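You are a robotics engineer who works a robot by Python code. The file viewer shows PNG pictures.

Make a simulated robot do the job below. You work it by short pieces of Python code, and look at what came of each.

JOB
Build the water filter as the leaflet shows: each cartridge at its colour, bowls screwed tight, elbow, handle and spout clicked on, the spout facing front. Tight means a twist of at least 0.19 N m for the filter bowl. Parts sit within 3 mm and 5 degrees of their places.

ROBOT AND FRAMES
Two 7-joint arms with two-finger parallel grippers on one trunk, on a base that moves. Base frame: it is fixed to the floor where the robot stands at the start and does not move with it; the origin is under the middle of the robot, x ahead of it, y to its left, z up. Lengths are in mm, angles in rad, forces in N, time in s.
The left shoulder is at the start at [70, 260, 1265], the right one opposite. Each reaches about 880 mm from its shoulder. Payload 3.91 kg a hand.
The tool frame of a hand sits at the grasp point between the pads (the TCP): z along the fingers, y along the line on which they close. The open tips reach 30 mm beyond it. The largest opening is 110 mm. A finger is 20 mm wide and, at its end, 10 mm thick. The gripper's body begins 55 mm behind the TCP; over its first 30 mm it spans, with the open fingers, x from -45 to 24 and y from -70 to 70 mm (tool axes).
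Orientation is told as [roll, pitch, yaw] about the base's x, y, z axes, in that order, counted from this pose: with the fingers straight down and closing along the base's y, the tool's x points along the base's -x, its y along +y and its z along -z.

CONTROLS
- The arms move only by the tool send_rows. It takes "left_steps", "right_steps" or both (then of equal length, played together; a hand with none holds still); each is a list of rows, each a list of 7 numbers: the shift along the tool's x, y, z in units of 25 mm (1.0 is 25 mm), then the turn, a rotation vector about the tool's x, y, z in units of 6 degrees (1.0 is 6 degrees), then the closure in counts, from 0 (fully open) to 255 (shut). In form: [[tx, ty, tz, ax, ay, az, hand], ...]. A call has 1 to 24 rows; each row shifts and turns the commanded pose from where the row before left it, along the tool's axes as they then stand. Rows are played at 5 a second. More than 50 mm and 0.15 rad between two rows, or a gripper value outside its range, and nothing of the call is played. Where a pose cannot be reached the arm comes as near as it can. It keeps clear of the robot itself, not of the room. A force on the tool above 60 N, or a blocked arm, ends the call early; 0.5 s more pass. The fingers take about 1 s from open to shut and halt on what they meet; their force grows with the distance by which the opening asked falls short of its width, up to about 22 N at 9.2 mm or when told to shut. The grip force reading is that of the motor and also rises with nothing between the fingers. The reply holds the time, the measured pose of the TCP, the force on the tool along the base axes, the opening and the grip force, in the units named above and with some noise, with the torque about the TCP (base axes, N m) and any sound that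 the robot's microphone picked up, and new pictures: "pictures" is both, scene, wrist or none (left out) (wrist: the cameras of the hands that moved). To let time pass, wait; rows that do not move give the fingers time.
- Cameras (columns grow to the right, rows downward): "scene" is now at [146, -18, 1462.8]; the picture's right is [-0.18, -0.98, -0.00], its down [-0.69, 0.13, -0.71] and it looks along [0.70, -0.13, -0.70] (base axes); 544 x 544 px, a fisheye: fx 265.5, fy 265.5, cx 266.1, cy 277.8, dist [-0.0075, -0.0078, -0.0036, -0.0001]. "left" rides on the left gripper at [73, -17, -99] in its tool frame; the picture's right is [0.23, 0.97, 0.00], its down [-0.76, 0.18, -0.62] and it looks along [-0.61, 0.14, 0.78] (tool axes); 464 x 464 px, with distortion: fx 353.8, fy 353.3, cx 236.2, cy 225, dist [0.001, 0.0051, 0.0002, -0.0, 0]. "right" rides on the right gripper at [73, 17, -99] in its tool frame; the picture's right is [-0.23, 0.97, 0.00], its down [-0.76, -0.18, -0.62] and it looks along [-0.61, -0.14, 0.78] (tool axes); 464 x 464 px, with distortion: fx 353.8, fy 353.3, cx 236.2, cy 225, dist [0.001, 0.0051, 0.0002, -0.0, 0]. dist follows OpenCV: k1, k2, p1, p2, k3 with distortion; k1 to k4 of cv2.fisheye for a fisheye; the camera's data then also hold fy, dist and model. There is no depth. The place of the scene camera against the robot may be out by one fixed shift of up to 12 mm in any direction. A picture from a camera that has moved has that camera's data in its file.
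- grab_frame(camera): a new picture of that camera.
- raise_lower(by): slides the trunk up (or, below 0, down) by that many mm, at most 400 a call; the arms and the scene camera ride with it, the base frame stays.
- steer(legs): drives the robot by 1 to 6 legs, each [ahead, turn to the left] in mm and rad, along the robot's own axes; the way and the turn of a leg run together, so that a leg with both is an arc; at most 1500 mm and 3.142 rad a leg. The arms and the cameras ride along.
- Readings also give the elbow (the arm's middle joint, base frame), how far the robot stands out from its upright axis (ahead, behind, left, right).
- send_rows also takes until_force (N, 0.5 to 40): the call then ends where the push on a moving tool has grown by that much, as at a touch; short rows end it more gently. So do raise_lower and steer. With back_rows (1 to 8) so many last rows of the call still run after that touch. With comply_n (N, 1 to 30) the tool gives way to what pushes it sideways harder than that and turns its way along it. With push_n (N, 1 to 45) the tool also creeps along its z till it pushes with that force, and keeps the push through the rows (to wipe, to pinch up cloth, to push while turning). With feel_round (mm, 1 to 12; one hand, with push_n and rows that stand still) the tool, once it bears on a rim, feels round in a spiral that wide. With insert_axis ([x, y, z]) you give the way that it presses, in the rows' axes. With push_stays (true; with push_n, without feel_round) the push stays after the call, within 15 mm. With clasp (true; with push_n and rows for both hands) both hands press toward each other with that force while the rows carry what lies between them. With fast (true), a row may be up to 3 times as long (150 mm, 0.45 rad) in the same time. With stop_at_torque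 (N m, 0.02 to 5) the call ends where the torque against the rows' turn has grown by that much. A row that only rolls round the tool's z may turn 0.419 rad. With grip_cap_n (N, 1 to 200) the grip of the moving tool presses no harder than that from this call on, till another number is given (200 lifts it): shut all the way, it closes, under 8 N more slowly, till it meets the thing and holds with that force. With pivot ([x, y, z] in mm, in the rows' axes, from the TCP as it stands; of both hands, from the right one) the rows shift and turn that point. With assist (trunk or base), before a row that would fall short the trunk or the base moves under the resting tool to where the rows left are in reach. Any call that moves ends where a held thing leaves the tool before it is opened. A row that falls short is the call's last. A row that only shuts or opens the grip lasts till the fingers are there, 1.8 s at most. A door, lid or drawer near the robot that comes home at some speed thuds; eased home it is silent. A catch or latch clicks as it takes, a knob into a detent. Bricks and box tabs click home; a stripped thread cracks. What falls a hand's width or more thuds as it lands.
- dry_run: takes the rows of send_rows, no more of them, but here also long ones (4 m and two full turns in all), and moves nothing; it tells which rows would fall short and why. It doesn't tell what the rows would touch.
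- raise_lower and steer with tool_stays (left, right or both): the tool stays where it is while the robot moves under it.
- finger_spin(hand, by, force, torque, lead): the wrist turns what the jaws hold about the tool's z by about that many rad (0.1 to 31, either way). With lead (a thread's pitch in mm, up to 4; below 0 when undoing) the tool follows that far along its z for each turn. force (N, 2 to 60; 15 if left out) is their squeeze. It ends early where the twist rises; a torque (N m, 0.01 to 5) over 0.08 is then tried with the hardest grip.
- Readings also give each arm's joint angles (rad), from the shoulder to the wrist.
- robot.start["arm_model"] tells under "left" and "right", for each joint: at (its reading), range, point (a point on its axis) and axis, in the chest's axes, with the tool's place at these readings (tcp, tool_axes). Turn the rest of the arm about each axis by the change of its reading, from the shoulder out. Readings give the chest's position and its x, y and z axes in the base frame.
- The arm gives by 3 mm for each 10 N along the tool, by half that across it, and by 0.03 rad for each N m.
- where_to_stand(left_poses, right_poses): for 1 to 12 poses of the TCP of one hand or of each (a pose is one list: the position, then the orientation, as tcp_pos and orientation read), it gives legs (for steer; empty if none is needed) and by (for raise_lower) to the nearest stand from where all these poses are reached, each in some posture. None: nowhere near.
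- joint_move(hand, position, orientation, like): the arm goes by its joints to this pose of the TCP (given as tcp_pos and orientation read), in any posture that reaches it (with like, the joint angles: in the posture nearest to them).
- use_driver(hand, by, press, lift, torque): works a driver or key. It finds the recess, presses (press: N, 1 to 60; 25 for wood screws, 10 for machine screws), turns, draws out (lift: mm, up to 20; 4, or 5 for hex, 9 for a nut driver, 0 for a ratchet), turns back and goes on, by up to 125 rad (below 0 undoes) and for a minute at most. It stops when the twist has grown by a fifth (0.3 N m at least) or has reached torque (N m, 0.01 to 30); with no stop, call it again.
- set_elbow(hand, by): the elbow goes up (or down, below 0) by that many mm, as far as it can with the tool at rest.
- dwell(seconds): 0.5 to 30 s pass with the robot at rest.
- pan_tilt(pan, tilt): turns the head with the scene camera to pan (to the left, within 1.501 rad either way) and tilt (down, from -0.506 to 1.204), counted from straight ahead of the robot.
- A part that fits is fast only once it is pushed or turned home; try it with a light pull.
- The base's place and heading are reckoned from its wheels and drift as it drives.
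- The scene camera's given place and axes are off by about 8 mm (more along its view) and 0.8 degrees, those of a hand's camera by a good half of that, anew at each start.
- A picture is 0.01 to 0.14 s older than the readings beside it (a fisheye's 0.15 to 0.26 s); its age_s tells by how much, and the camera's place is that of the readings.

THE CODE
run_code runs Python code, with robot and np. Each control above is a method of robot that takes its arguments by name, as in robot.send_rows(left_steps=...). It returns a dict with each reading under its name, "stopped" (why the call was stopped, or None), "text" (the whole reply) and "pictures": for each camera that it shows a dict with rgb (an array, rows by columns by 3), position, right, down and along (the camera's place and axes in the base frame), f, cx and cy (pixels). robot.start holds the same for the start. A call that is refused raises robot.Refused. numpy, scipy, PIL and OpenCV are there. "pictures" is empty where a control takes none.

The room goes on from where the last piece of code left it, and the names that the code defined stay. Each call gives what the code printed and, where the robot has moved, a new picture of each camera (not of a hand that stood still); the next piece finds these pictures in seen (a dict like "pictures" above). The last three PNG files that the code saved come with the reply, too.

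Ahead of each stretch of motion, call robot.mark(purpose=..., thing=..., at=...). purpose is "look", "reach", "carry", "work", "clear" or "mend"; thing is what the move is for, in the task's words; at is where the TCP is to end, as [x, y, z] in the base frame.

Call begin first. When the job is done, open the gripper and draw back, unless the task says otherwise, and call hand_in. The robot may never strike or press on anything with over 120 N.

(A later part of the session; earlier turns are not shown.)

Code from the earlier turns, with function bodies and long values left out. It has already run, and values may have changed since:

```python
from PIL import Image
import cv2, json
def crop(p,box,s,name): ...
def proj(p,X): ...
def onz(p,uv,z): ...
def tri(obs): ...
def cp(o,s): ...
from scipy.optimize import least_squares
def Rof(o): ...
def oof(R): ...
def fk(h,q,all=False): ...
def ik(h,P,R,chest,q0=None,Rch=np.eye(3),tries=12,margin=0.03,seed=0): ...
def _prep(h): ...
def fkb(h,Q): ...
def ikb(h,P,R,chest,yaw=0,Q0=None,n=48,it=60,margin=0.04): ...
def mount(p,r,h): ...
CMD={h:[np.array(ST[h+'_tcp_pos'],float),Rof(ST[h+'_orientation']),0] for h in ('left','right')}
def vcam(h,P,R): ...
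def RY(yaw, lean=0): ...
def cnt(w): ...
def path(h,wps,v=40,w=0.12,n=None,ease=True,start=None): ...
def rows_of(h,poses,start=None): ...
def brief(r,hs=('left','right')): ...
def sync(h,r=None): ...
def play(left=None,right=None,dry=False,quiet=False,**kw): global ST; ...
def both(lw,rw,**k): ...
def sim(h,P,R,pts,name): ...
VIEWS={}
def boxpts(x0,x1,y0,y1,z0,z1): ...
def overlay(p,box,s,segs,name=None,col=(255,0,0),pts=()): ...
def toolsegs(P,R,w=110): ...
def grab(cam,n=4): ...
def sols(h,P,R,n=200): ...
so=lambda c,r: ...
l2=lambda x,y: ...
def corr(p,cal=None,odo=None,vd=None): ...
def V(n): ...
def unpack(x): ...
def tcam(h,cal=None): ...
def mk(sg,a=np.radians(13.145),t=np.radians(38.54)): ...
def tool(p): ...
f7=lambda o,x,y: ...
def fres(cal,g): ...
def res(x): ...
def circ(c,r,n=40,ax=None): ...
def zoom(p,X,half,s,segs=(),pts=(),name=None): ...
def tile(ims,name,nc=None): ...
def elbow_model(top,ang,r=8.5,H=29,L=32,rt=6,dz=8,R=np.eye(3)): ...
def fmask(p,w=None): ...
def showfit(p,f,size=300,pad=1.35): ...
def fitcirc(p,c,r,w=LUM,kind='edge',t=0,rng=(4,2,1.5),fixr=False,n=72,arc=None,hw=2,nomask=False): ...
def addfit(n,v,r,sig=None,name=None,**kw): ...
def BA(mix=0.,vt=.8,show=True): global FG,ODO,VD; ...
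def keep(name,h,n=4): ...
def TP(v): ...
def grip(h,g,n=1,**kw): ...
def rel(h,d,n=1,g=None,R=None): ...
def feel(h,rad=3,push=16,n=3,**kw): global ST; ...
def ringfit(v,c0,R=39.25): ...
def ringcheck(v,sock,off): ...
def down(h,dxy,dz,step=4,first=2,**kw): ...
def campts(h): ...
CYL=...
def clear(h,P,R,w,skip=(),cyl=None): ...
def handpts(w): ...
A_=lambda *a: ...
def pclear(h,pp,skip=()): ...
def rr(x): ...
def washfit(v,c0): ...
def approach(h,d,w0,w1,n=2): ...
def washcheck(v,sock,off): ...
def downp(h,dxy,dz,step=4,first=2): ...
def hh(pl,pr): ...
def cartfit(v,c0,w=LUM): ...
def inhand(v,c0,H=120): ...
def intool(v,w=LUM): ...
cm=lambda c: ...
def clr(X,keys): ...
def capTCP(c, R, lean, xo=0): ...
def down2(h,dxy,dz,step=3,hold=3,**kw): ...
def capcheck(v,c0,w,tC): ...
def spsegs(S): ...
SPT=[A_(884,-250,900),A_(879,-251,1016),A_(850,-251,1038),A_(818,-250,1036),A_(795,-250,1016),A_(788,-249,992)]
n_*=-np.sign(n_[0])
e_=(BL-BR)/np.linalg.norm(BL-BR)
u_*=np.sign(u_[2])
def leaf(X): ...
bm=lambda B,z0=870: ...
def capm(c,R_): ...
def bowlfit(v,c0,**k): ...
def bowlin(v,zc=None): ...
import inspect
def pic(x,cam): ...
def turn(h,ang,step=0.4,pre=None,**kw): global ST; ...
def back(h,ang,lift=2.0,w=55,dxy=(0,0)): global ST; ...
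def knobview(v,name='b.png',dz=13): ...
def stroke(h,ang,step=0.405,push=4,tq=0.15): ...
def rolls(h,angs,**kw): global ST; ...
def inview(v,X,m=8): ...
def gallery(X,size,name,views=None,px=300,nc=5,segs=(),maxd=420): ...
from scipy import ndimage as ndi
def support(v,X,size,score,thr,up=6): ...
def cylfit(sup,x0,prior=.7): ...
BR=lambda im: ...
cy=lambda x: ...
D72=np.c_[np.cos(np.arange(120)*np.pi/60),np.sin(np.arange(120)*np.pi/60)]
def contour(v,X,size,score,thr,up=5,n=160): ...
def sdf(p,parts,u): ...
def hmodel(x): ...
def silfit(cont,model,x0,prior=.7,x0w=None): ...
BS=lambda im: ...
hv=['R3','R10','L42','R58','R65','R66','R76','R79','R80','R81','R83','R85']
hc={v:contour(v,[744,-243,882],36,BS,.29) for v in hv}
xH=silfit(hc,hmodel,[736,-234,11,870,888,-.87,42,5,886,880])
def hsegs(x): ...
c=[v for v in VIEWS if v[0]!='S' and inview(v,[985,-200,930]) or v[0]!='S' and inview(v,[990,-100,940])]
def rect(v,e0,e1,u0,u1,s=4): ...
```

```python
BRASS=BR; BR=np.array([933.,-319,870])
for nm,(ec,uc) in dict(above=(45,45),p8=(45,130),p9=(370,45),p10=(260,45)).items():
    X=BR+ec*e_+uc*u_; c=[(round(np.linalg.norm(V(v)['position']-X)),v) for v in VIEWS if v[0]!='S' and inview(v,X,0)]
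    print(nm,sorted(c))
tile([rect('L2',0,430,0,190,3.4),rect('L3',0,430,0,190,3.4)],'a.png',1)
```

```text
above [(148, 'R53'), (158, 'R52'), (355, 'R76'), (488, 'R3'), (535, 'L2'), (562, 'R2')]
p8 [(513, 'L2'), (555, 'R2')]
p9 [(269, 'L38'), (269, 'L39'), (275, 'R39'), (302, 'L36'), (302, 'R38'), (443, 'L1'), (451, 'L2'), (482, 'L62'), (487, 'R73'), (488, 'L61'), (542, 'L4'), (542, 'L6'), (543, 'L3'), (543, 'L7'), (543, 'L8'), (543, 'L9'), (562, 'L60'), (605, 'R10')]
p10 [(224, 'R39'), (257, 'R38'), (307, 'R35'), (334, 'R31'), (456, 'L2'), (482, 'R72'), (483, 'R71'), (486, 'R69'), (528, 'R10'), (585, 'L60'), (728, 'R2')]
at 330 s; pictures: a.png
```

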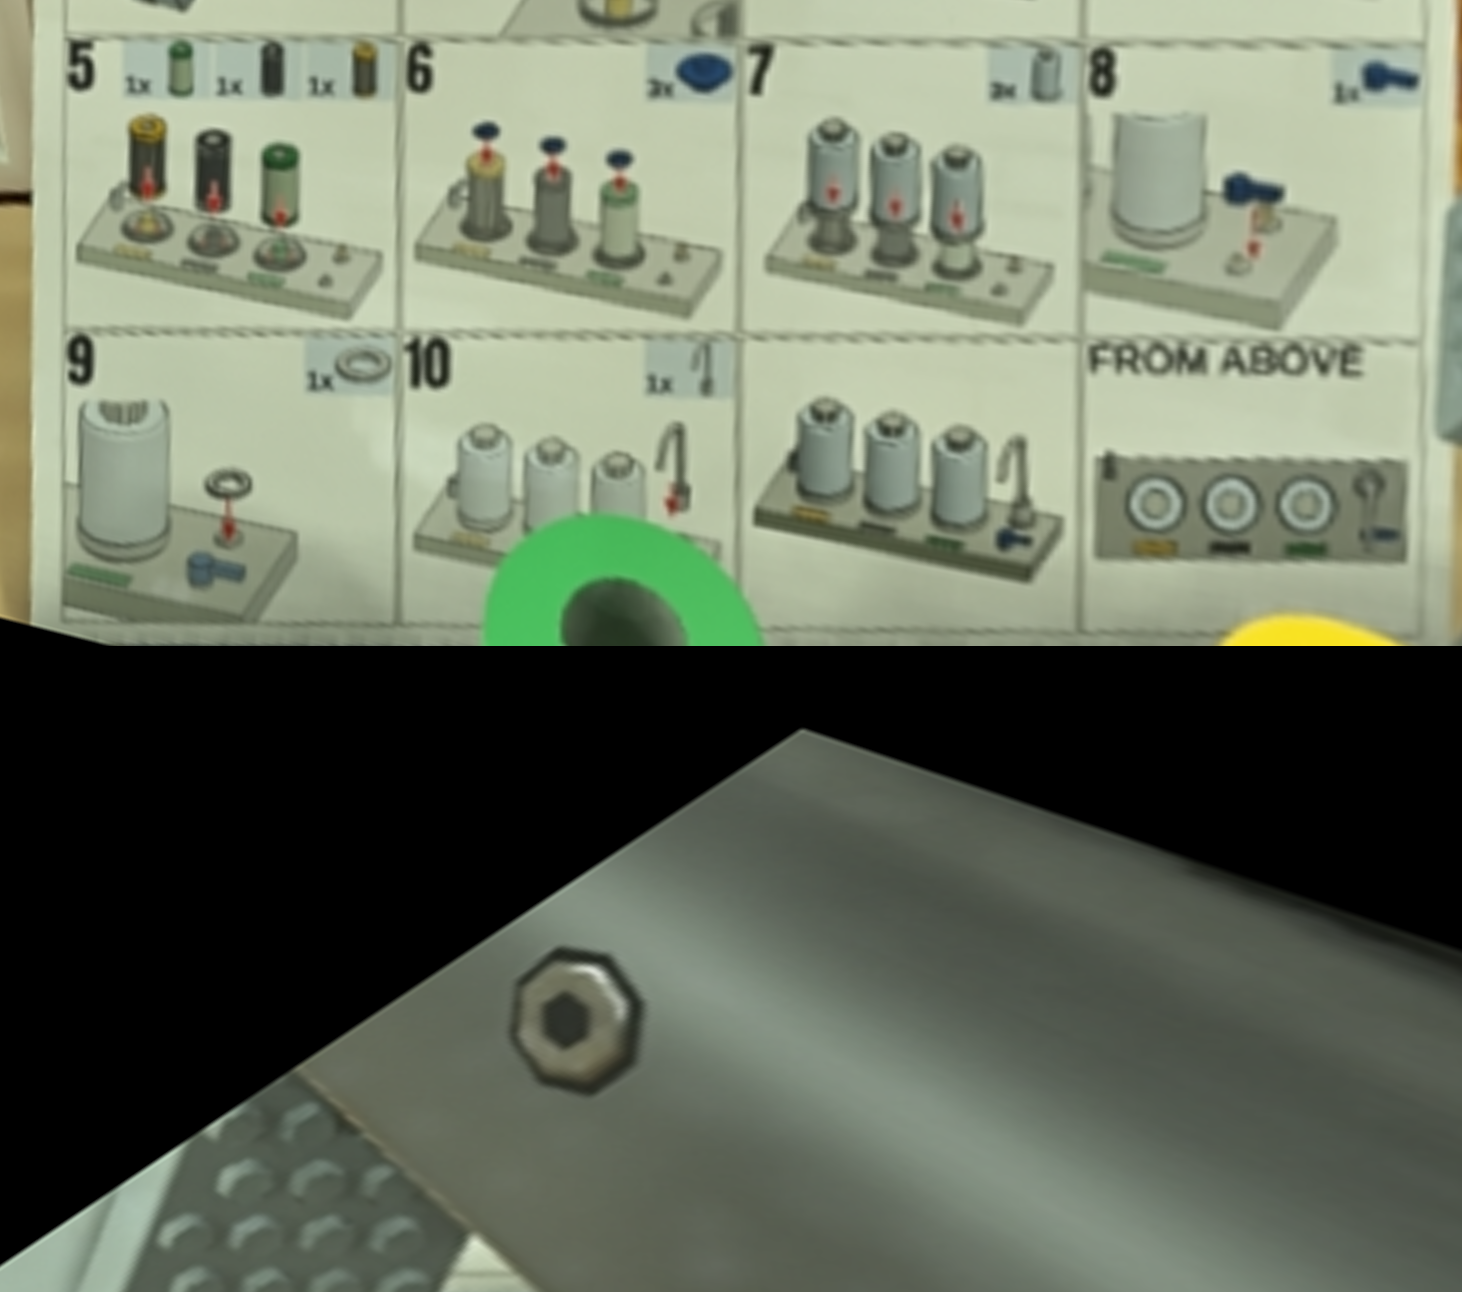

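```python
tile([rect('R52',0,110,0,80,6.5),rect('R53',0,110,0,80,6.5),rect('R76',0,110,0,80,6.5),rect('R34',105,215,0,80,6.5),rect('L38',305,415,0,80,6.5),rect('R39',205,315,0,80,6.5)],'a.png',2)
```

```text
at 330 s; pictures: a.png
```

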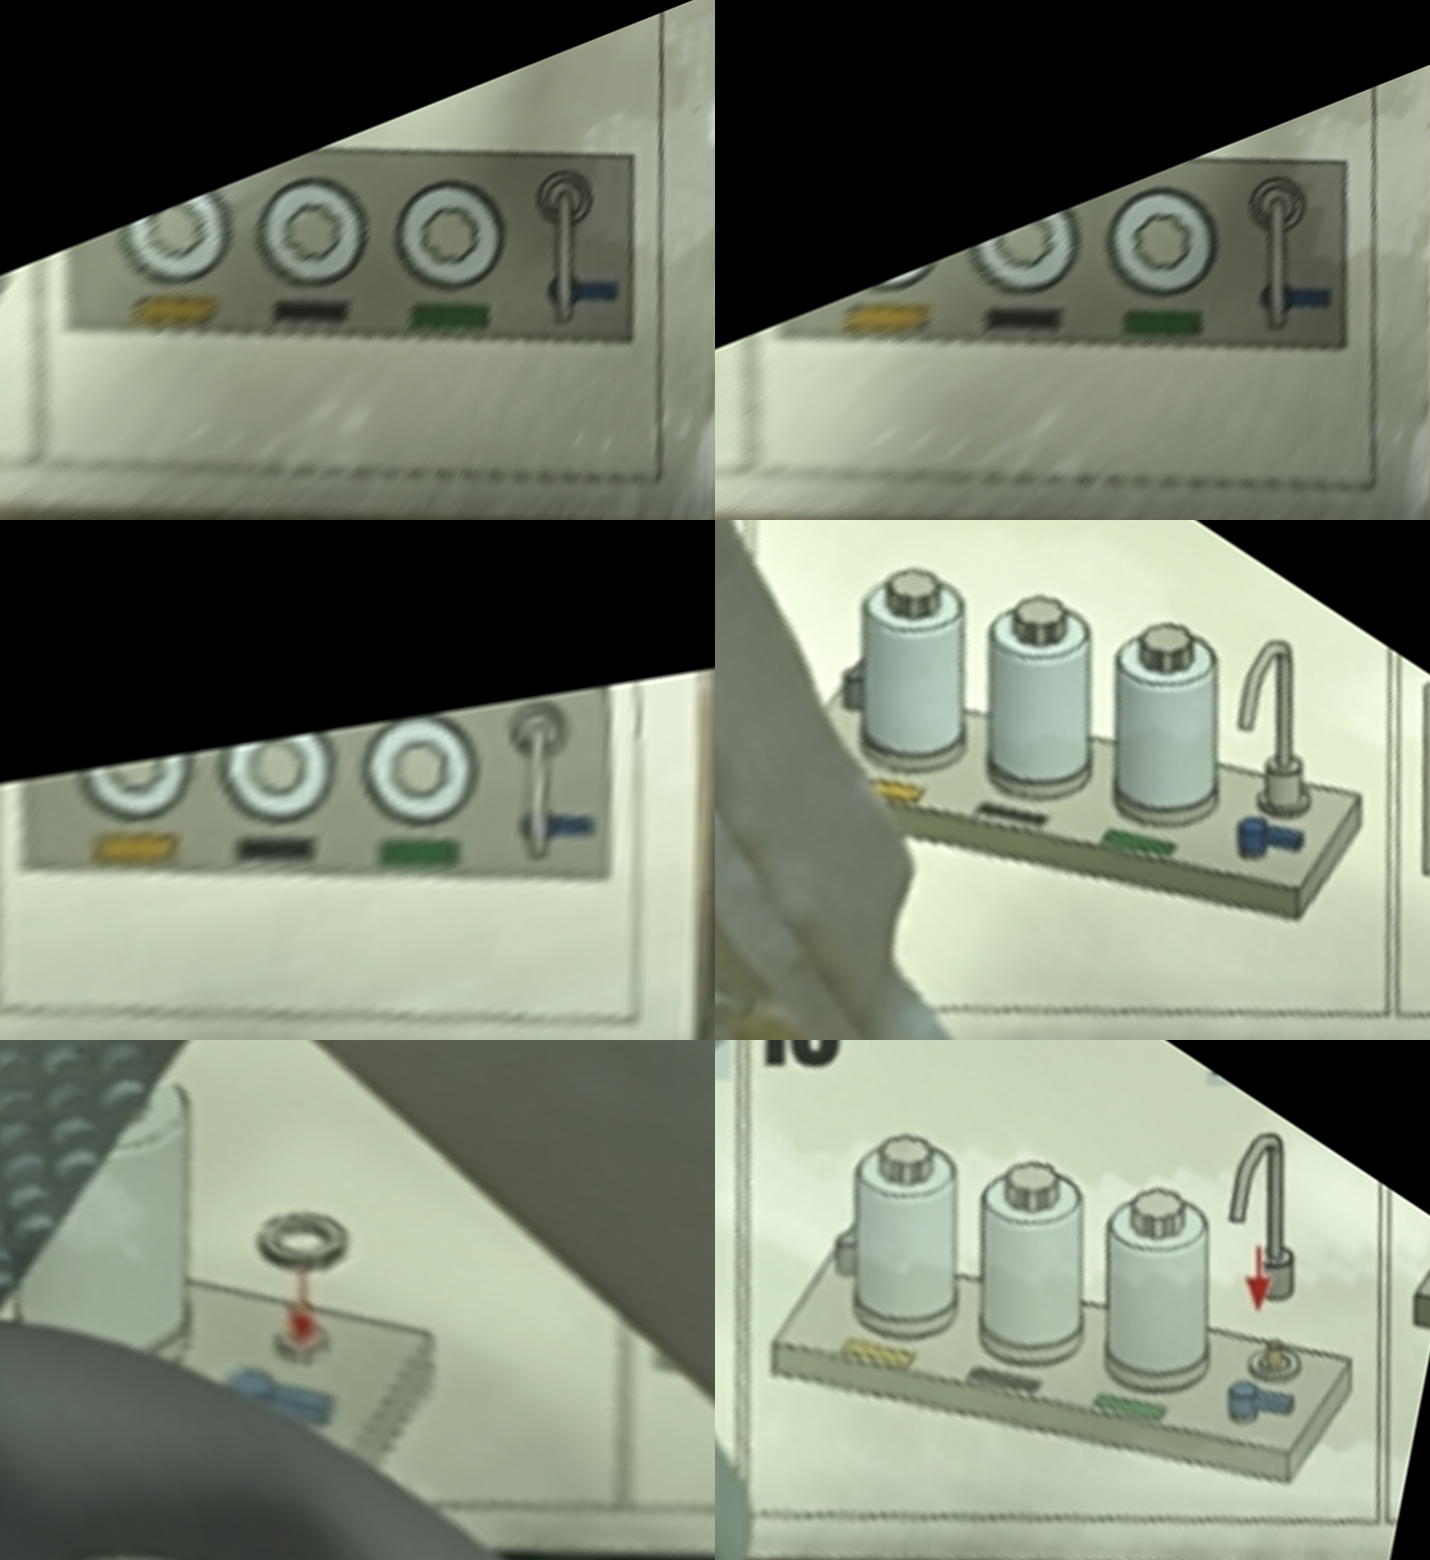

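```python
for k in ('yellow','black','green'): CYL.pop(k,None)
for k in ('bowlY','bowlK','bowlG'): CYL[k][2]=43
CYL['handle']=[736.9,-233.3,12,889]; CYL['lever']=[755,-262,8,887]
for lean in (0,.1,-.1):
  for nm,T_ in (('h',[581.1,-219.1,913]),('r',[656,-223,906])):
    R=RY(1.512,lean); P=np.array(T_)-R@[0,0,30]
    print(lean,nm,P.round(1),clear('right',P,R,55))
p=V('S67'); crop(p,(150,100,310,260),5,'a.png'); crop(V('S61'),(90,210,230,350),5,'b.png')
```

```text
0 h [ 581.1 -219.1  943. ] [(10, 'bowlG'), (26, 'knobG'), (110, 'handle')]
0 r [ 656. -223.  936.] [(6, 'bowlG'), (19, 'knobG'), (36, 'handle')]
0.1 h [ 580.9 -222.1  942.9] [(18, 'bowlG'), (37, 'knobG'), (109, 'handle')]
0.1 r [ 655.8 -226.   935.9] [(15, 'bowlG'), (34, 'knobG'), (36, 'handle')]
-0.1 h [ 581.3 -216.1  942.9] [(-2, 'bowlG'), (11, 'knobG'), (98, 'bowlK')]
-0.1 r [ 656.2 -220.   935.9] [(-6, 'bowlG'), (2, 'knobG'), (36, 'handle')]
at 330 s; pictures: a.png, b.png
```

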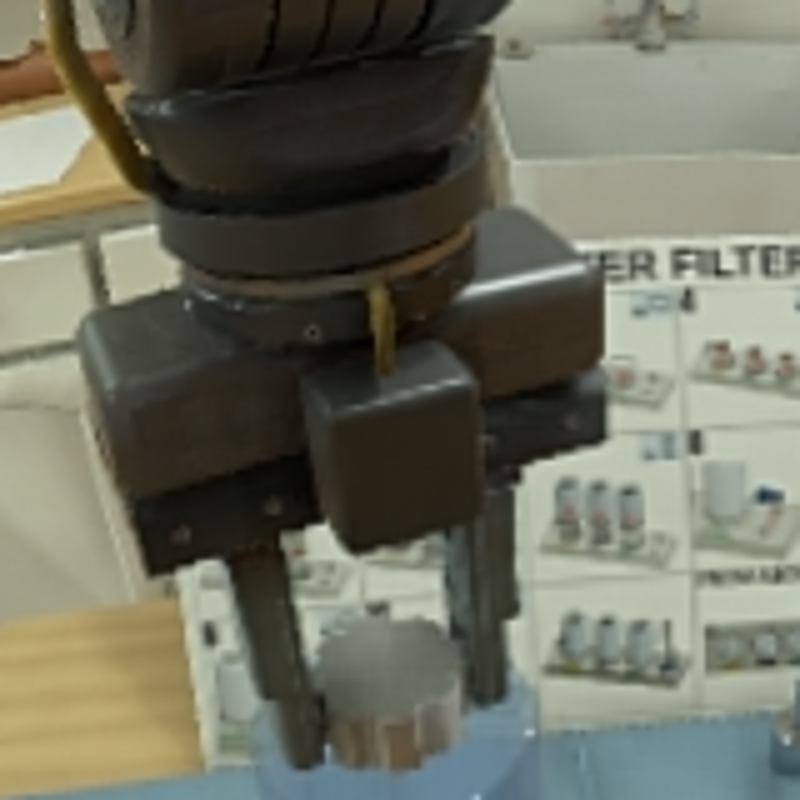

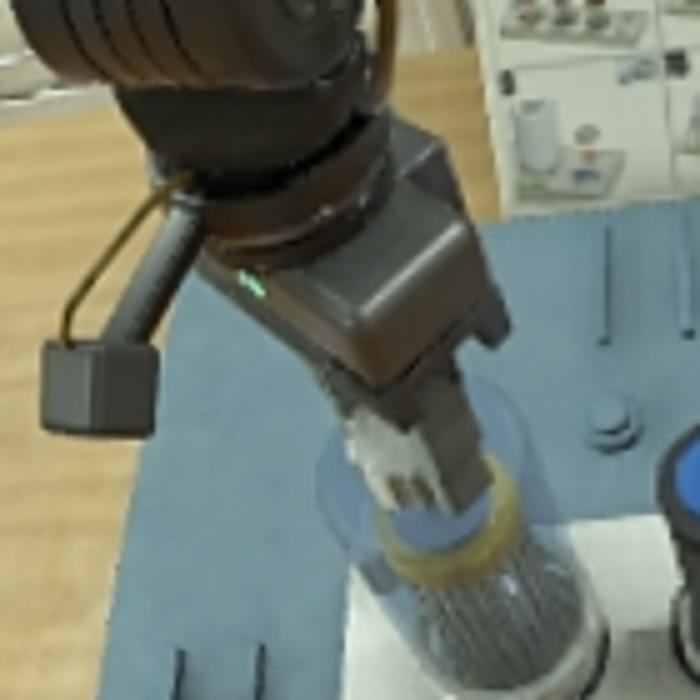

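```python
print(np.round(SPT,1).tolist())
keep('S88','scene',10)
X=np.array([835,-250,990.])
c=[(round(np.linalg.norm(V(v)['position']-X)),v,[int(inview(v,q,0)) for q in SPT]) for v in VIEWS if v[0]!='S' and (inview(v,SPT[-1],0) or inview(v,SPT[2],0))]
print(sorted(c))
vs=[v for _,v,_ in sorted(c)][:16]
tile([cv2.putText(overlay(V(v),(0,0,464,330),0.8,[np.array(SPT)]),v,(5,250),0,.8,(255,0,0),2) for v in vs],'a.png',4)
```

```text
[[884.0, -250.0, 900.0], [879.0, -251.0, 1016.0], [850.0, -251.0, 1038.0], [818.0, -250.0, 1036.0], [795.0, -250.0, 1016.0], [788.0, -249.0, 992.0]]
[(106, 'R34', [0, 1, 1, 0, 0, 0]), (108, 'R35', [0, 1, 1, 0, 0, 0]), (298, 'R10', [1, 1, 1, 1, 1, 1]), (416, 'L2', [1, 1, 1, 0, 0, 0]), (434, 'R78', [0, 0, 0, 0, 1, 1]), (485, 'R2', [1, 0, 0, 0, 0, 1])]
at 330 s; pictures: a.png
```

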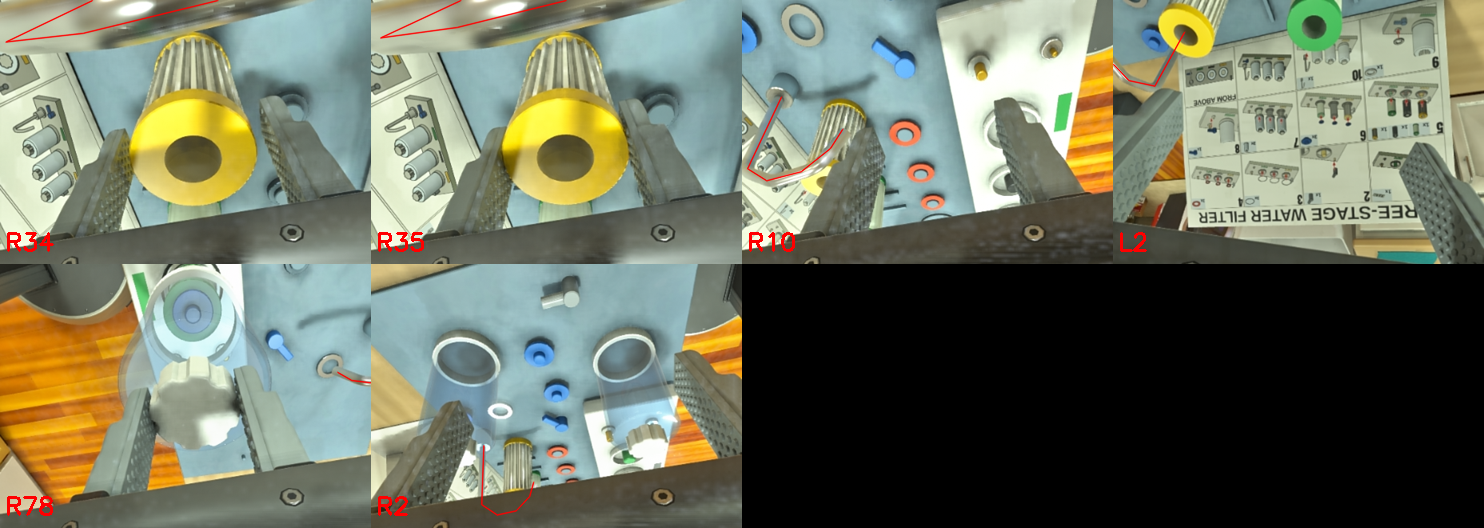

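```python
S_=[np.array(SPT),circ([884,-250,900],15),circ([884,-250,870],15)]
def zz(v,half,px=500,X=[840,-250,960],segs=None):
    im=zoom(V(v),X,half,px/(2*half),segs=S_ if segs is None else segs); cv2.putText(im,v,(5,px-10),0,.8,(255,0,0),2); return im
tile([zz('R10',100,X=[850,-250,990]),zz('R78',60,X=[810,-250,1000]),zz('S88',32),zz('R76',110,X=[880,-250,960]),zz('R2',110),zz('S0',28)],'a.png',3)
```

```text
at 330 s; pictures: a.png
```

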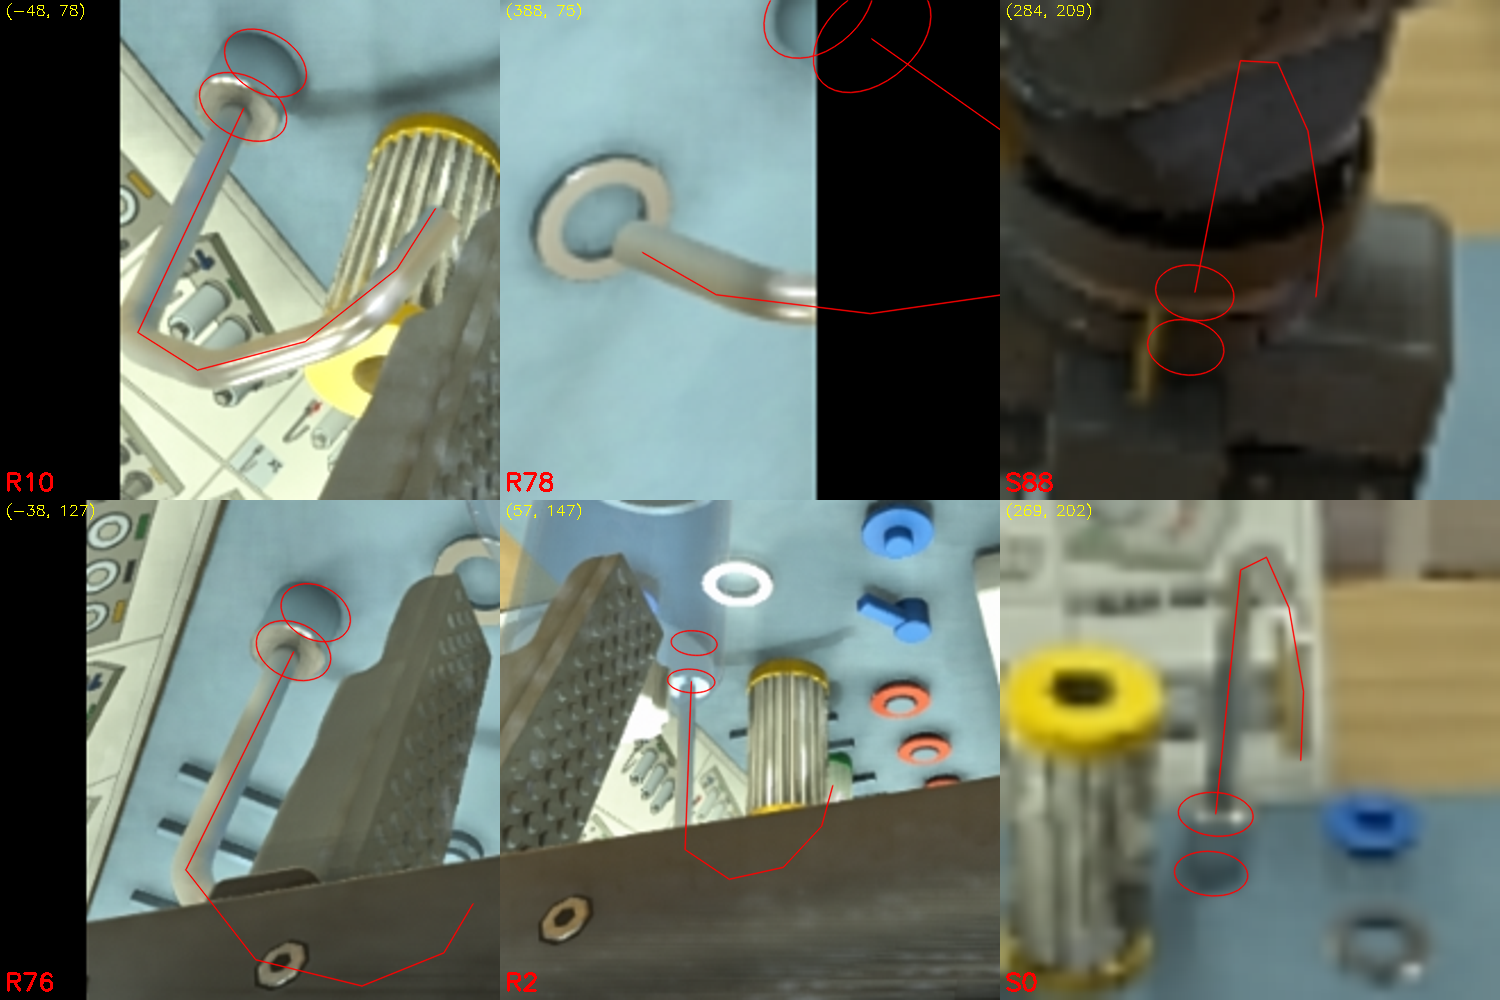

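```python
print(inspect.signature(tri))
def px(org,s,xy): return (np.array(xy,float)+.5)/s-.5+org
def tri2(obs):
    f=lambda X:np.concatenate([proj(V(v),X)-u for v,u in obs]); s=least_squares(f,[820,-250,1000.]); return s.x.round(1),s.fun.round(1)
print(tri2([('R10',px((-48,78),2.5,(445,215))),('R78',px((388,75),500/120,(132,243)))]))
print(tri2([('R10',px((-48,78),2.5,(398,282))),('R78',px((388,75),500/120,(222,287)))]))
print(tri2([('R10',px((-48,78),2.5,(137,322))),('R76',px((-38,127),500/220,(186,380)))]))
print(tri2([('R10',px((-48,78),2.5,(238,107))),('R76',px((-38,127),500/220,(288,151)))]))
print({k:(np.round(v[0]),np.round(v[1]),v[2]) for k,v in CYL.items() if len(v)==3})
```

```text
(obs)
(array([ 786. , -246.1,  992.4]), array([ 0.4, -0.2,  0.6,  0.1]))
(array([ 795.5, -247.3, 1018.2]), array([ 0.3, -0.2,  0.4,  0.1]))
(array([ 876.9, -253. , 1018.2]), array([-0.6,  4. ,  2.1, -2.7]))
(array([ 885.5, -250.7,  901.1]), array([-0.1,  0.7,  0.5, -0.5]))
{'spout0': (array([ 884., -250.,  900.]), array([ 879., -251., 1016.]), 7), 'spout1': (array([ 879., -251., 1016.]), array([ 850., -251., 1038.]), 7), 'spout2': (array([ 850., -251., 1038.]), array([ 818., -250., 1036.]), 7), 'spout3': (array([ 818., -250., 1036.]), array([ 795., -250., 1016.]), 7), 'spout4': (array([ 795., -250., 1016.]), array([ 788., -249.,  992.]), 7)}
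at 330 s; pictures: none, as the robot has not moved
```

```python
SPT=np.array([[885.5,-250.7,901],[881,-251,1015],[850,-249.5,1039],[818,-248,1037],[795.5,-247.3,1018],[786,-246.1,992.4]])
for i in range(5): CYL['spout%d'%i]=(SPT[i],SPT[i+1],5.5)
CYL['hub']=[885.5,-250.7,15,902]
Hp=np.array([736.9,-233.3,870]); Hs=np.array([581.1,-219.1,911.]); dA=-np.pi/2-0.0585+1.0
def hpose(base,yaw,lean,off,tipz=4):
    R=RY(yaw,lean); ex=RY(yaw)[:,0]
    # the pad's middle line crosses the hub's axis at mid height, shifted by off
    tip=tipz+10*abs(np.sin(lean)); C=base+[0,0,10]+ex*off; s=(10-tip)/np.cos(lean)
    return C+R[:,2]*(s-30),R
o=[]
for dl in (-.45,-.3,-.15,0,.15,.3,.45):
  for lean in (-.15,-.08,0,.08,.3,.45,.6,.75):
    for off in (-4,0,4):
        P,R=hpose(Hp,2.14+dl,lean,off); a=min(clear('right',P+[0,0,z],R,40,skip=('handle','lever'))[0] for z in (0,20))
        P2,R2=hpose(Hs,2.14+dl+dA,lean,off); b=min(clear('right',P2+[0,0,z],R2,40)[0] for z in (0,20))
        o.append((min(a[0],b[0]),dl,lean,off,a,b))
o.sort(reverse=True)
for x in o[:8]: print(x)
print()
for x in [x for x in o if abs(x[2])<.1][:8]: print(x)
print()
for x in [x for x in o if x[2]==.45][:4]+[x for x in o if x[2]==.6][:4]: print(x)
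```

```text
(22, -0.45, 0.75, 4, (22, 'spout4'), (59, 'bowlG'))
(20, -0.45, 0.75, 0, (20, 'spout4'), (55, 'bowlG'))
(17, -0.3, 0.75, 4, (17, 'spout4'), (57, 'bowlG'))
(16, -0.45, 0.75, -4, (16, 'spout4'), (51, 'bowlG'))
(14, -0.3, 0.75, 0, (14, 'spout4'), (53, 'bowlG'))
(11, -0.15, 0.75, 4, (11, 'spout4'), (54, 'bowlG'))
(11, -0.3, 0.75, -4, (11, 'spout4'), (49, 'bowlG'))
(10, -0.15, 0.75, 0, (10, 'spout4'), (50, 'bowlG'))

(7, 0.3, 0, 0, (7, 'spout4'), (11, 'bowlG'))
(7, 0.3, 0, -4, (10, 'spout4'), (7, 'bowlG'))
(7, 0.15, 0, 0, (7, 'spout4'), (10, 'bowlG'))
(7, 0.15, 0, -4, (10, 'spout4'), (7, 'bowlG'))
(7, 0, 0, 0, (7, 'spout4'), (10, 'bowlG'))
(6, 0, 0, -4, (10, 'spout4'), (6, 'bowlG'))
(5, 0.3, -0.08, 4, (13, 'spout4'), (5, 'bowlG'))
(5, 0.15, -0.08, 4, (13, 'spout4'), (5, 'bowlG'))

(-2, -0.45, 0.45, 4, (-2, 'spout4'), (56, 'bowlG'))
(-4, 0.3, 0.45, 0, (-4, 'spout4'), (34, 'bowlG'))
(-4, 0.15, 0.45, 4, (-4, 'spout3'), (42, 'bowlG'))
(-4, 0, 0.45, 4, (-4, 'spout4'), (46, 'bowlG'))
(10, -0.45, 0.6, 4, (10, 'spout4'), (57, 'bowlG'))
(7, -0.45, 0.6, 0, (7, 'spout4'), (53, 'bowlG'))
(5, -0.3, 0.6, 4, (5, 'spout4'), (55, 'bowlG'))
(4, -0.45, 0.6, -4, (4, 'spout4'), (49, 'bowlG'))
at 330 s; pictures: none, as the robot has not moved
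```

```python
def handpts(w):
    P=[]
    def box(x0,x1,y0,y1,z0,z1):
        g=lambda a,b:np.linspace(a,b,max(2,int((b-a)/6)+1)); P.append(np.stack(np.meshgrid(g(x0,x1),g(y0,y1),g(z0,z1)),-1).reshape(-1,3))
    box(-25,25,-60,60,-102,-55); box(-45,-24,-23,23,-104,-58)
    for s in(-1,1):
        for y1,z0,z1,hx in((10,10,30,10),(15,-55,10,11),(16,-75,-55,14)):
            a,b=sorted((s*w/2,s*(w/2+y1))); box(-hx,hx,a,b,z0,z1)
    a=np.linspace(0,6.28,40)
    for z in range(-200,-99,10): P.append(np.c_[np.cos(a),np.sin(a),0*a]*(38 if z>-135 else 55)+[0,0,z])
    return np.vstack(P)
CMD['right'][0]=np.array([629.1,-128.3,1080.8]); P0,R0,g0=CMD['right']; y0=oof(R0)[2]; YH=2.39
o=[(P0,R0,cnt(58))]
p1=path('right',[(P0+[1,-1,28],RY(y0),cnt(58)),([668,-172,1122],RY(2.6),cnt(52)),([706,-218,1070],RY(2.42),cnt(44)),([722,-227,980],RY(YH),cnt(40)),([735.5,-232.7,928],RY(YH),cnt(40))],v=28,w=.12,start=o[0])
print(len(p1))
for p in p1: print(p[0].round(),clear('right',p[0],p[1],110*(1-p[2]/255)))
play(right=o+p1,dry=True)
```

```text
13
[ 629. -129. 1099.] [(5, 'knobG'), (21, 'bowlG'), (37, 'bowlK')]
[ 634. -134. 1114.] [(16, 'knobG'), (36, 'bowlG'), (51, 'bowlK')]
[ 654. -156. 1120.] [(23, 'knobG'), (42, 'bowlG'), (76, 'bowlK')]
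[ 672. -176. 1121.] [(37, 'knobG'), (44, 'bowlG'), (101, 'bowlK')]
[ 686. -195. 1109.] [(45, 'bowlG'), (53, 'knobG'), (120, 'bowlK')]
[ 699. -211. 1088.] [(54, 'bowlG'), (72, 'knobG'), (91, 'spout3')]
[ 707. -219. 1066.] [(66, 'bowlG'), (72, 'spout3'), (72, 'spout4')]
[ 712. -222. 1042.] [(59, 'spout4'), (64, 'bowlG'), (64, 'spout3')]
[ 716. -224. 1016.] [(49, 'bowlG'), (51, 'spout4'), (58, 'spout3')]
[ 720. -226.  989.] [(45, 'spout4'), (46, 'bowlG'), (46, 'spout3')]
[ 726. -229.  964.] [(32, 'spout4'), (33, 'spout3'), (45, 'handle')]
[ 732. -231.  939.] [(19, 'spout4'), (21, 'handle'), (27, 'spout3')]
[ 736. -233.  928.] [(12, 'handle'), (16, 'spout4'), (20, 'spout3')]
right 14 rows; every row is in reach
at 330 s; pictures: scene
```

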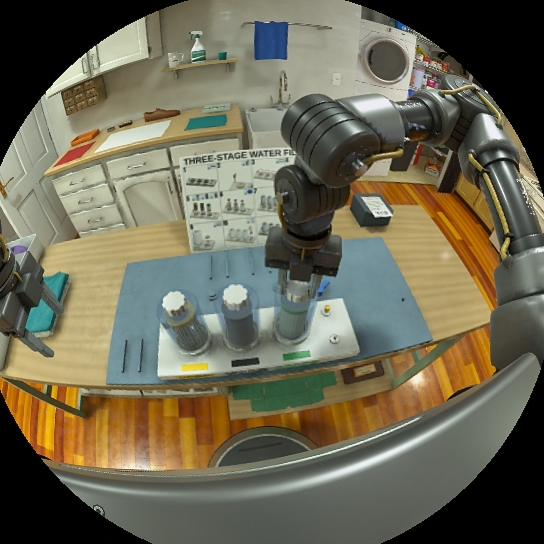

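```python
p1=path('right',[(P0+[0.5,-0.5,36],RY(y0),cnt(58)),([668,-172,1124],RY(2.6),cnt(52)),([706,-218,1070],RY(2.42),cnt(44)),([722,-227,980],RY(YH),cnt(40)),([735.5,-232.7,928],RY(YH),cnt(40))],v=26,w=.12,start=o[0])
robot.mark(purpose='clear',thing='third filter bowl',at=[630,-129,1117])
play(right=o,quiet=True)
robot.mark(purpose='reach',thing='handle',at=[737,-233,904])
r=play(right=p1)
keep('R89','right'); keep('S89','scene'); P,R=TP('R89'); print(P.round(1),oof(R).round(3))
x1=silfit({'R89':contour('R89',[744,-243,882],36,BS,.29)},hmodel,xH,prior=.02,x0w=np.array([0,0,1,10,1,0,.5,1,1,1]))
Image.fromarray(zoom(V('R89'),[744,-243,882],120,3.5,segs=hsegs(x1))).save('a.png')
```

```text
right tcp [736.1, -232.0, 929.1] ori [0.001, -0.001, 2.405] err [0.6 0.7 1.1] F [-0.4, 0.4, 0.5] M [0.01, 0.03, -0.02] w 40.7 gf 0.1 q [ 1.75  0.48 -2.16  1.8  -1.04  0.04  0.45]
t 334.0 chest [225.8, 0.3, 1266.8] stopped: None ["right joints allow a turn about the tool's z of: [2.618, -3.491]"]
[ 735.9 -232.1  929.1] [ 0.  -0.   2.4]
[736.575, -234.876, 11.563, 870.052, 888.71, -0.995, 41.207, 5.658, 886.433, 879.434] {'R89': [-0.0, 0.0]}
at 334 s; pictures: scene, right, a.png
```

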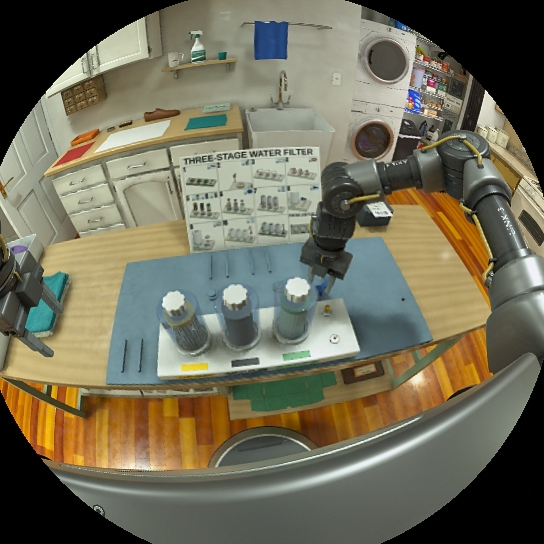

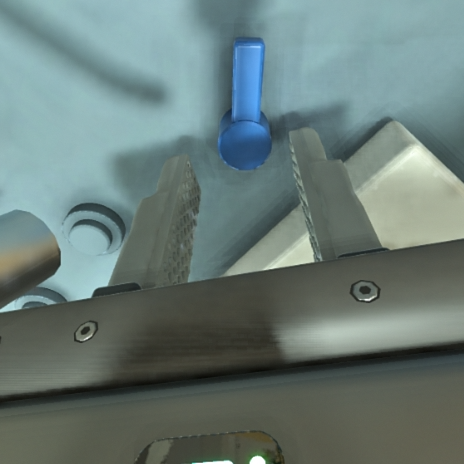

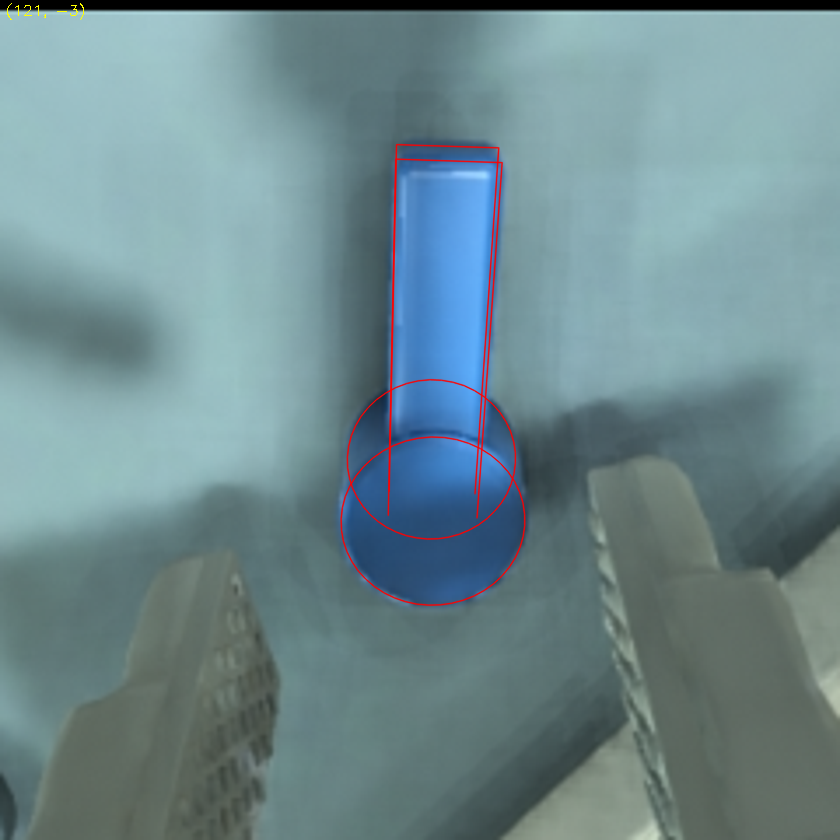

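```python
P0=CMD['right'][0].copy()
pr=[(P0+[0.5,-1.8,-5],CMD['right'][1],cnt(40))]+[(P0+[0.5,-2.0,-z],CMD['right'][1],cnt(38)) for z in (10,15,20,24.5)]
r=play(right=pr,until_force=4)
keep('R90','right'); P,R=TP('R90'); print(P.round(1))
x1=silfit({'R90':contour('R90',[744,-243,882],36,BS,.29)},hmodel,xH,prior=.02,x0w=np.array([0,0,1,10,1,0,.5,1,1,1]))
e=R.T@(np.array([x1[0],x1[1],880])-P); print('hub in tool',e.round(1))
if not r['stopped'] and abs(e[1])<1.6 and abs(e[0])<3:
    r=grip('right',cnt(10)); keep('R91','right')
```

```text
right tcp [738.3, -233.2, 904.2] ori [0.0, -0.001, 2.403] err [2.3 1.5 0.7] F [-0.5, -0.5, 0.0] M [-0.02, 0.01, -0.03] w 37.4 gf 0.0 q [ 1.7   0.48 -2.17  1.76 -1.02  0.01  0.42]
t 335.4 chest [226.1, -0.0, 1266.7] stopped: None ["right joints allow a turn about the tool's z of: [2.618, -3.491]"]
[ 737.1 -233.3  904.3]
[737.56, -235.757, 11.062, 870.047, 890.87, -0.996, 40.476, 5.471, 886.756, 879.377] {'R90': [0.0, -0.0]}
hub in tool [ 2.   1.5 24.3]
right tcp [737.9, -232.7, 904.8] ori [0.0, -0.001, 2.403] err [1.9 2.  1.3] F [-0.8, -0.4, 1.1] M [0.01, -0.02, -0.01] w 22.8 gf 22.0 q [ 1.7   0.48 -2.17  1.76 -1.02  0.01  0.42]
t 336.0 chest [225.8, 0.1, 1266.8] stopped: None ["right joints allow a turn about the tool's z of: [2.618, -3.491]"]
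at 336 s; pictures: scene, right
```

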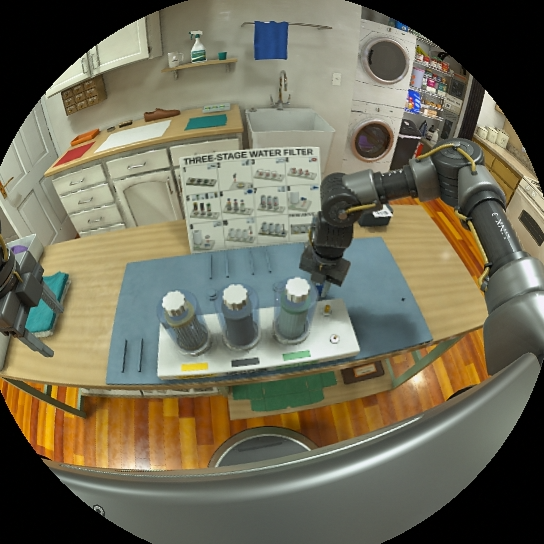

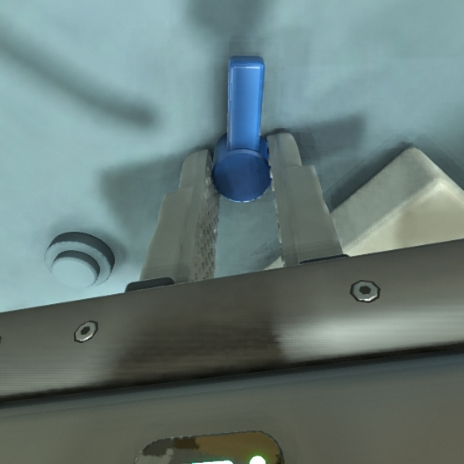

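```python
def hin(v,x0):
    P,R=TP(v)
    x=silfit({v:contour(v,[x0[0]+15*np.cos(x0[5]),x0[1]+15*np.sin(x0[5]),x0[4]-6],36,BS,.29)},hmodel,x0,prior=.02,x0w=np.array([0,0,3,3,3,0,1,1,3,3]))
    return x,R.T@(np.array([x[0],x[1],x[3]])-P),x[5]-oof(R)[2]
x0=np.array([737.5,-234,11.6,870,888.7,-0.996,41.2,5.6,886.4,879.4])
x1,tH,aH=hin('R91',x0); print(tH.round(2),round(aH,3))
Image.fromarray(zoom(V('R91'),[744,-243,882],110,3.5,segs=hsegs(x1))).save('a.png')
CYL.pop('handle'); CYL.pop('lever'); CYL['sstem']=[656,-223,6,929]
YP=(-np.pi/2-0.0585-aH)%(2*np.pi); print(YP)
P0=CMD['right'][0].copy(); dC=TP('R91')[0]-P0; print('dC',dC.round(1))
tg=np.array([581.1,-219.1,927])-RY(YP)@tH-dC*[.5,.5,.5]
p1=path('right',[(P0+[-0.5,0,20],),([716,-241,968],RY(2.25)),([655,-258,985],RY(1.95)),([594,-232,978],RY(YP+.02)),(tg,RY(YP))],v=24,w=.11)
for p in p1: print(p[0].round(),clear('right',p[0],p[1],24))
play(right=p1,dry=True)
```

```text
[737.825, -234.092, 11.141, 870.143, 888.555, -0.991, 41.955, 5.432, 886.435, 879.368] {'R91': [0.0, 0.0]}
[ 1.15  0.27 35.23] -3.394
1.7644923190421538
dC [1.2 1.6 1.9]
[ 736. -235.  917.] [(14, 'spout4'), (18, 'spout3'), (29, 'spout2')]
[ 732. -236.  940.] [(15, 'spout4'), (22, 'spout3'), (38, 'spout2')]
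[ 722. -239.  962.] [(22, 'spout4'), (24, 'spout3'), (39, 'spout2')]
[ 708. -244.  973.] [(26, 'spout3'), (26, 'spout4'), (35, 'sstem')]
[ 687. -252.  980.] [(32, 'sstem'), (42, 'spout3'), (42, 'spout4')]
[ 663. -257.  985.] [(32, 'sstem'), (44, 'bowlG'), (63, 'knobG')]
[ 641. -256.  985.] [(28, 'sstem'), (37, 'bowlG'), (56, 'knobG')]
[ 619. -247.  983.] [(27, 'bowlG'), (28, 'sstem'), (46, 'knobG')]
[ 599. -236.  979.] [(18, 'bowlG'), (36, 'sstem'), (37, 'knobG')]
[ 585. -224.  970.] [(13, 'bowlG'), (32, 'knobG'), (43, 'sstem')]
[ 581. -219.  961.] [(11, 'bowlG'), (30, 'knobG'), (46, 'sstem')]
right 11 rows; every row is in reach
at 336 s; pictures: scene, a.png
```

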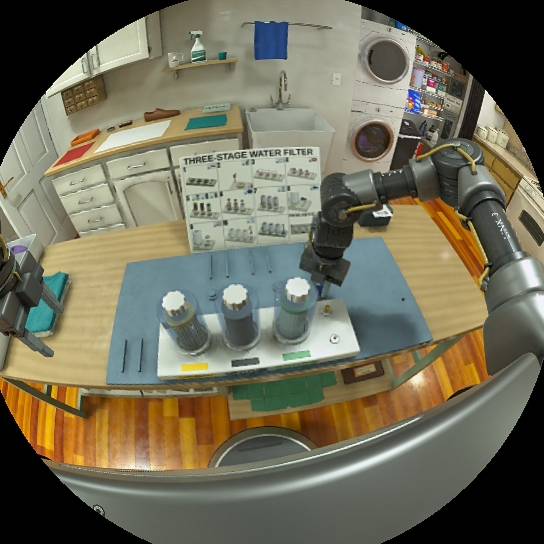

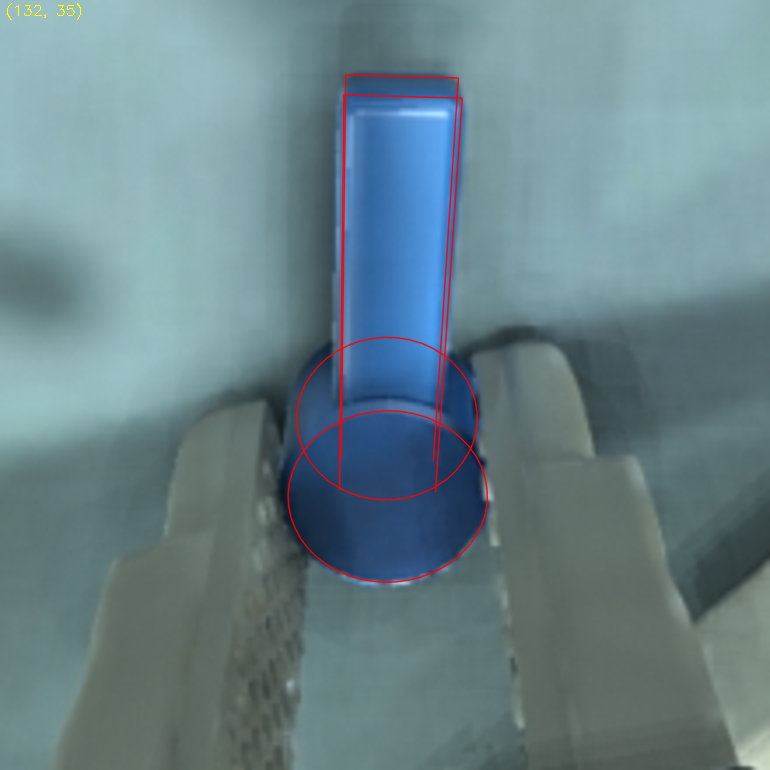

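```python
tH=np.array([1.3,0.0,35.2])
tg=np.array([581.1,-219.1,930])-RY(YP)@tH-dC*[.5,.5,.5]
p1=path('right',[(P0+[-0.3,0,24],),([716,-241,968],RY(2.25)),([655,-258,985],RY(1.95)),([594,-233,980],RY(YP+.02)),(tg,RY(YP))],v=22,w=.11)
robot.mark(purpose='carry',thing='handle',at=[581,-219,946])
r=play(right=p1)
keep('R92','right'); P,R=TP('R92'); print(P.round(1),oof(R).round(3),'hub bottom',(P+R@tH).round(1))
hb=P+R@tH; x=np.r_[hb[:2],12,hb[2],hb[2]+18.2,oof(R)[2]+aH,42,6,hb[2]+16.4,hb[2]+9.4]
Image.fromarray(zoom(V('R92'),hb+[0,-10,0],90,5,segs=hsegs(x)+[circ([581.1,-219.1,z],11.5) for z in (905,911)])).save('a.png')
Image.fromarray(zoom(V('R92'),hb+[0,-10,0],90,5)).save('b.png')
```

```text
right tcp [580.9, -220.1, 964.4] ori [0.008, 0.0, 1.778] err [ 0.6 -1.5  0.1] F [-0.2, 0.9, -0.4] M [0.0, 0.0, -0.02] w 22.8 gf 22.2 q [ 1.81  0.52 -2.11  2.43 -1.14 -0.16  1.61]
t 338.8 chest [226.1, -0.3, 1265.7] stopped: None ["right joints allow a turn about the tool's z of: [1.396, -4.538]"]
[ 580.7 -220.   963.8] [0.01 0.   1.78] hub bottom [ 580.8 -221.3  928.6]
at 339 s; pictures: scene, right, a.png, b.png
```

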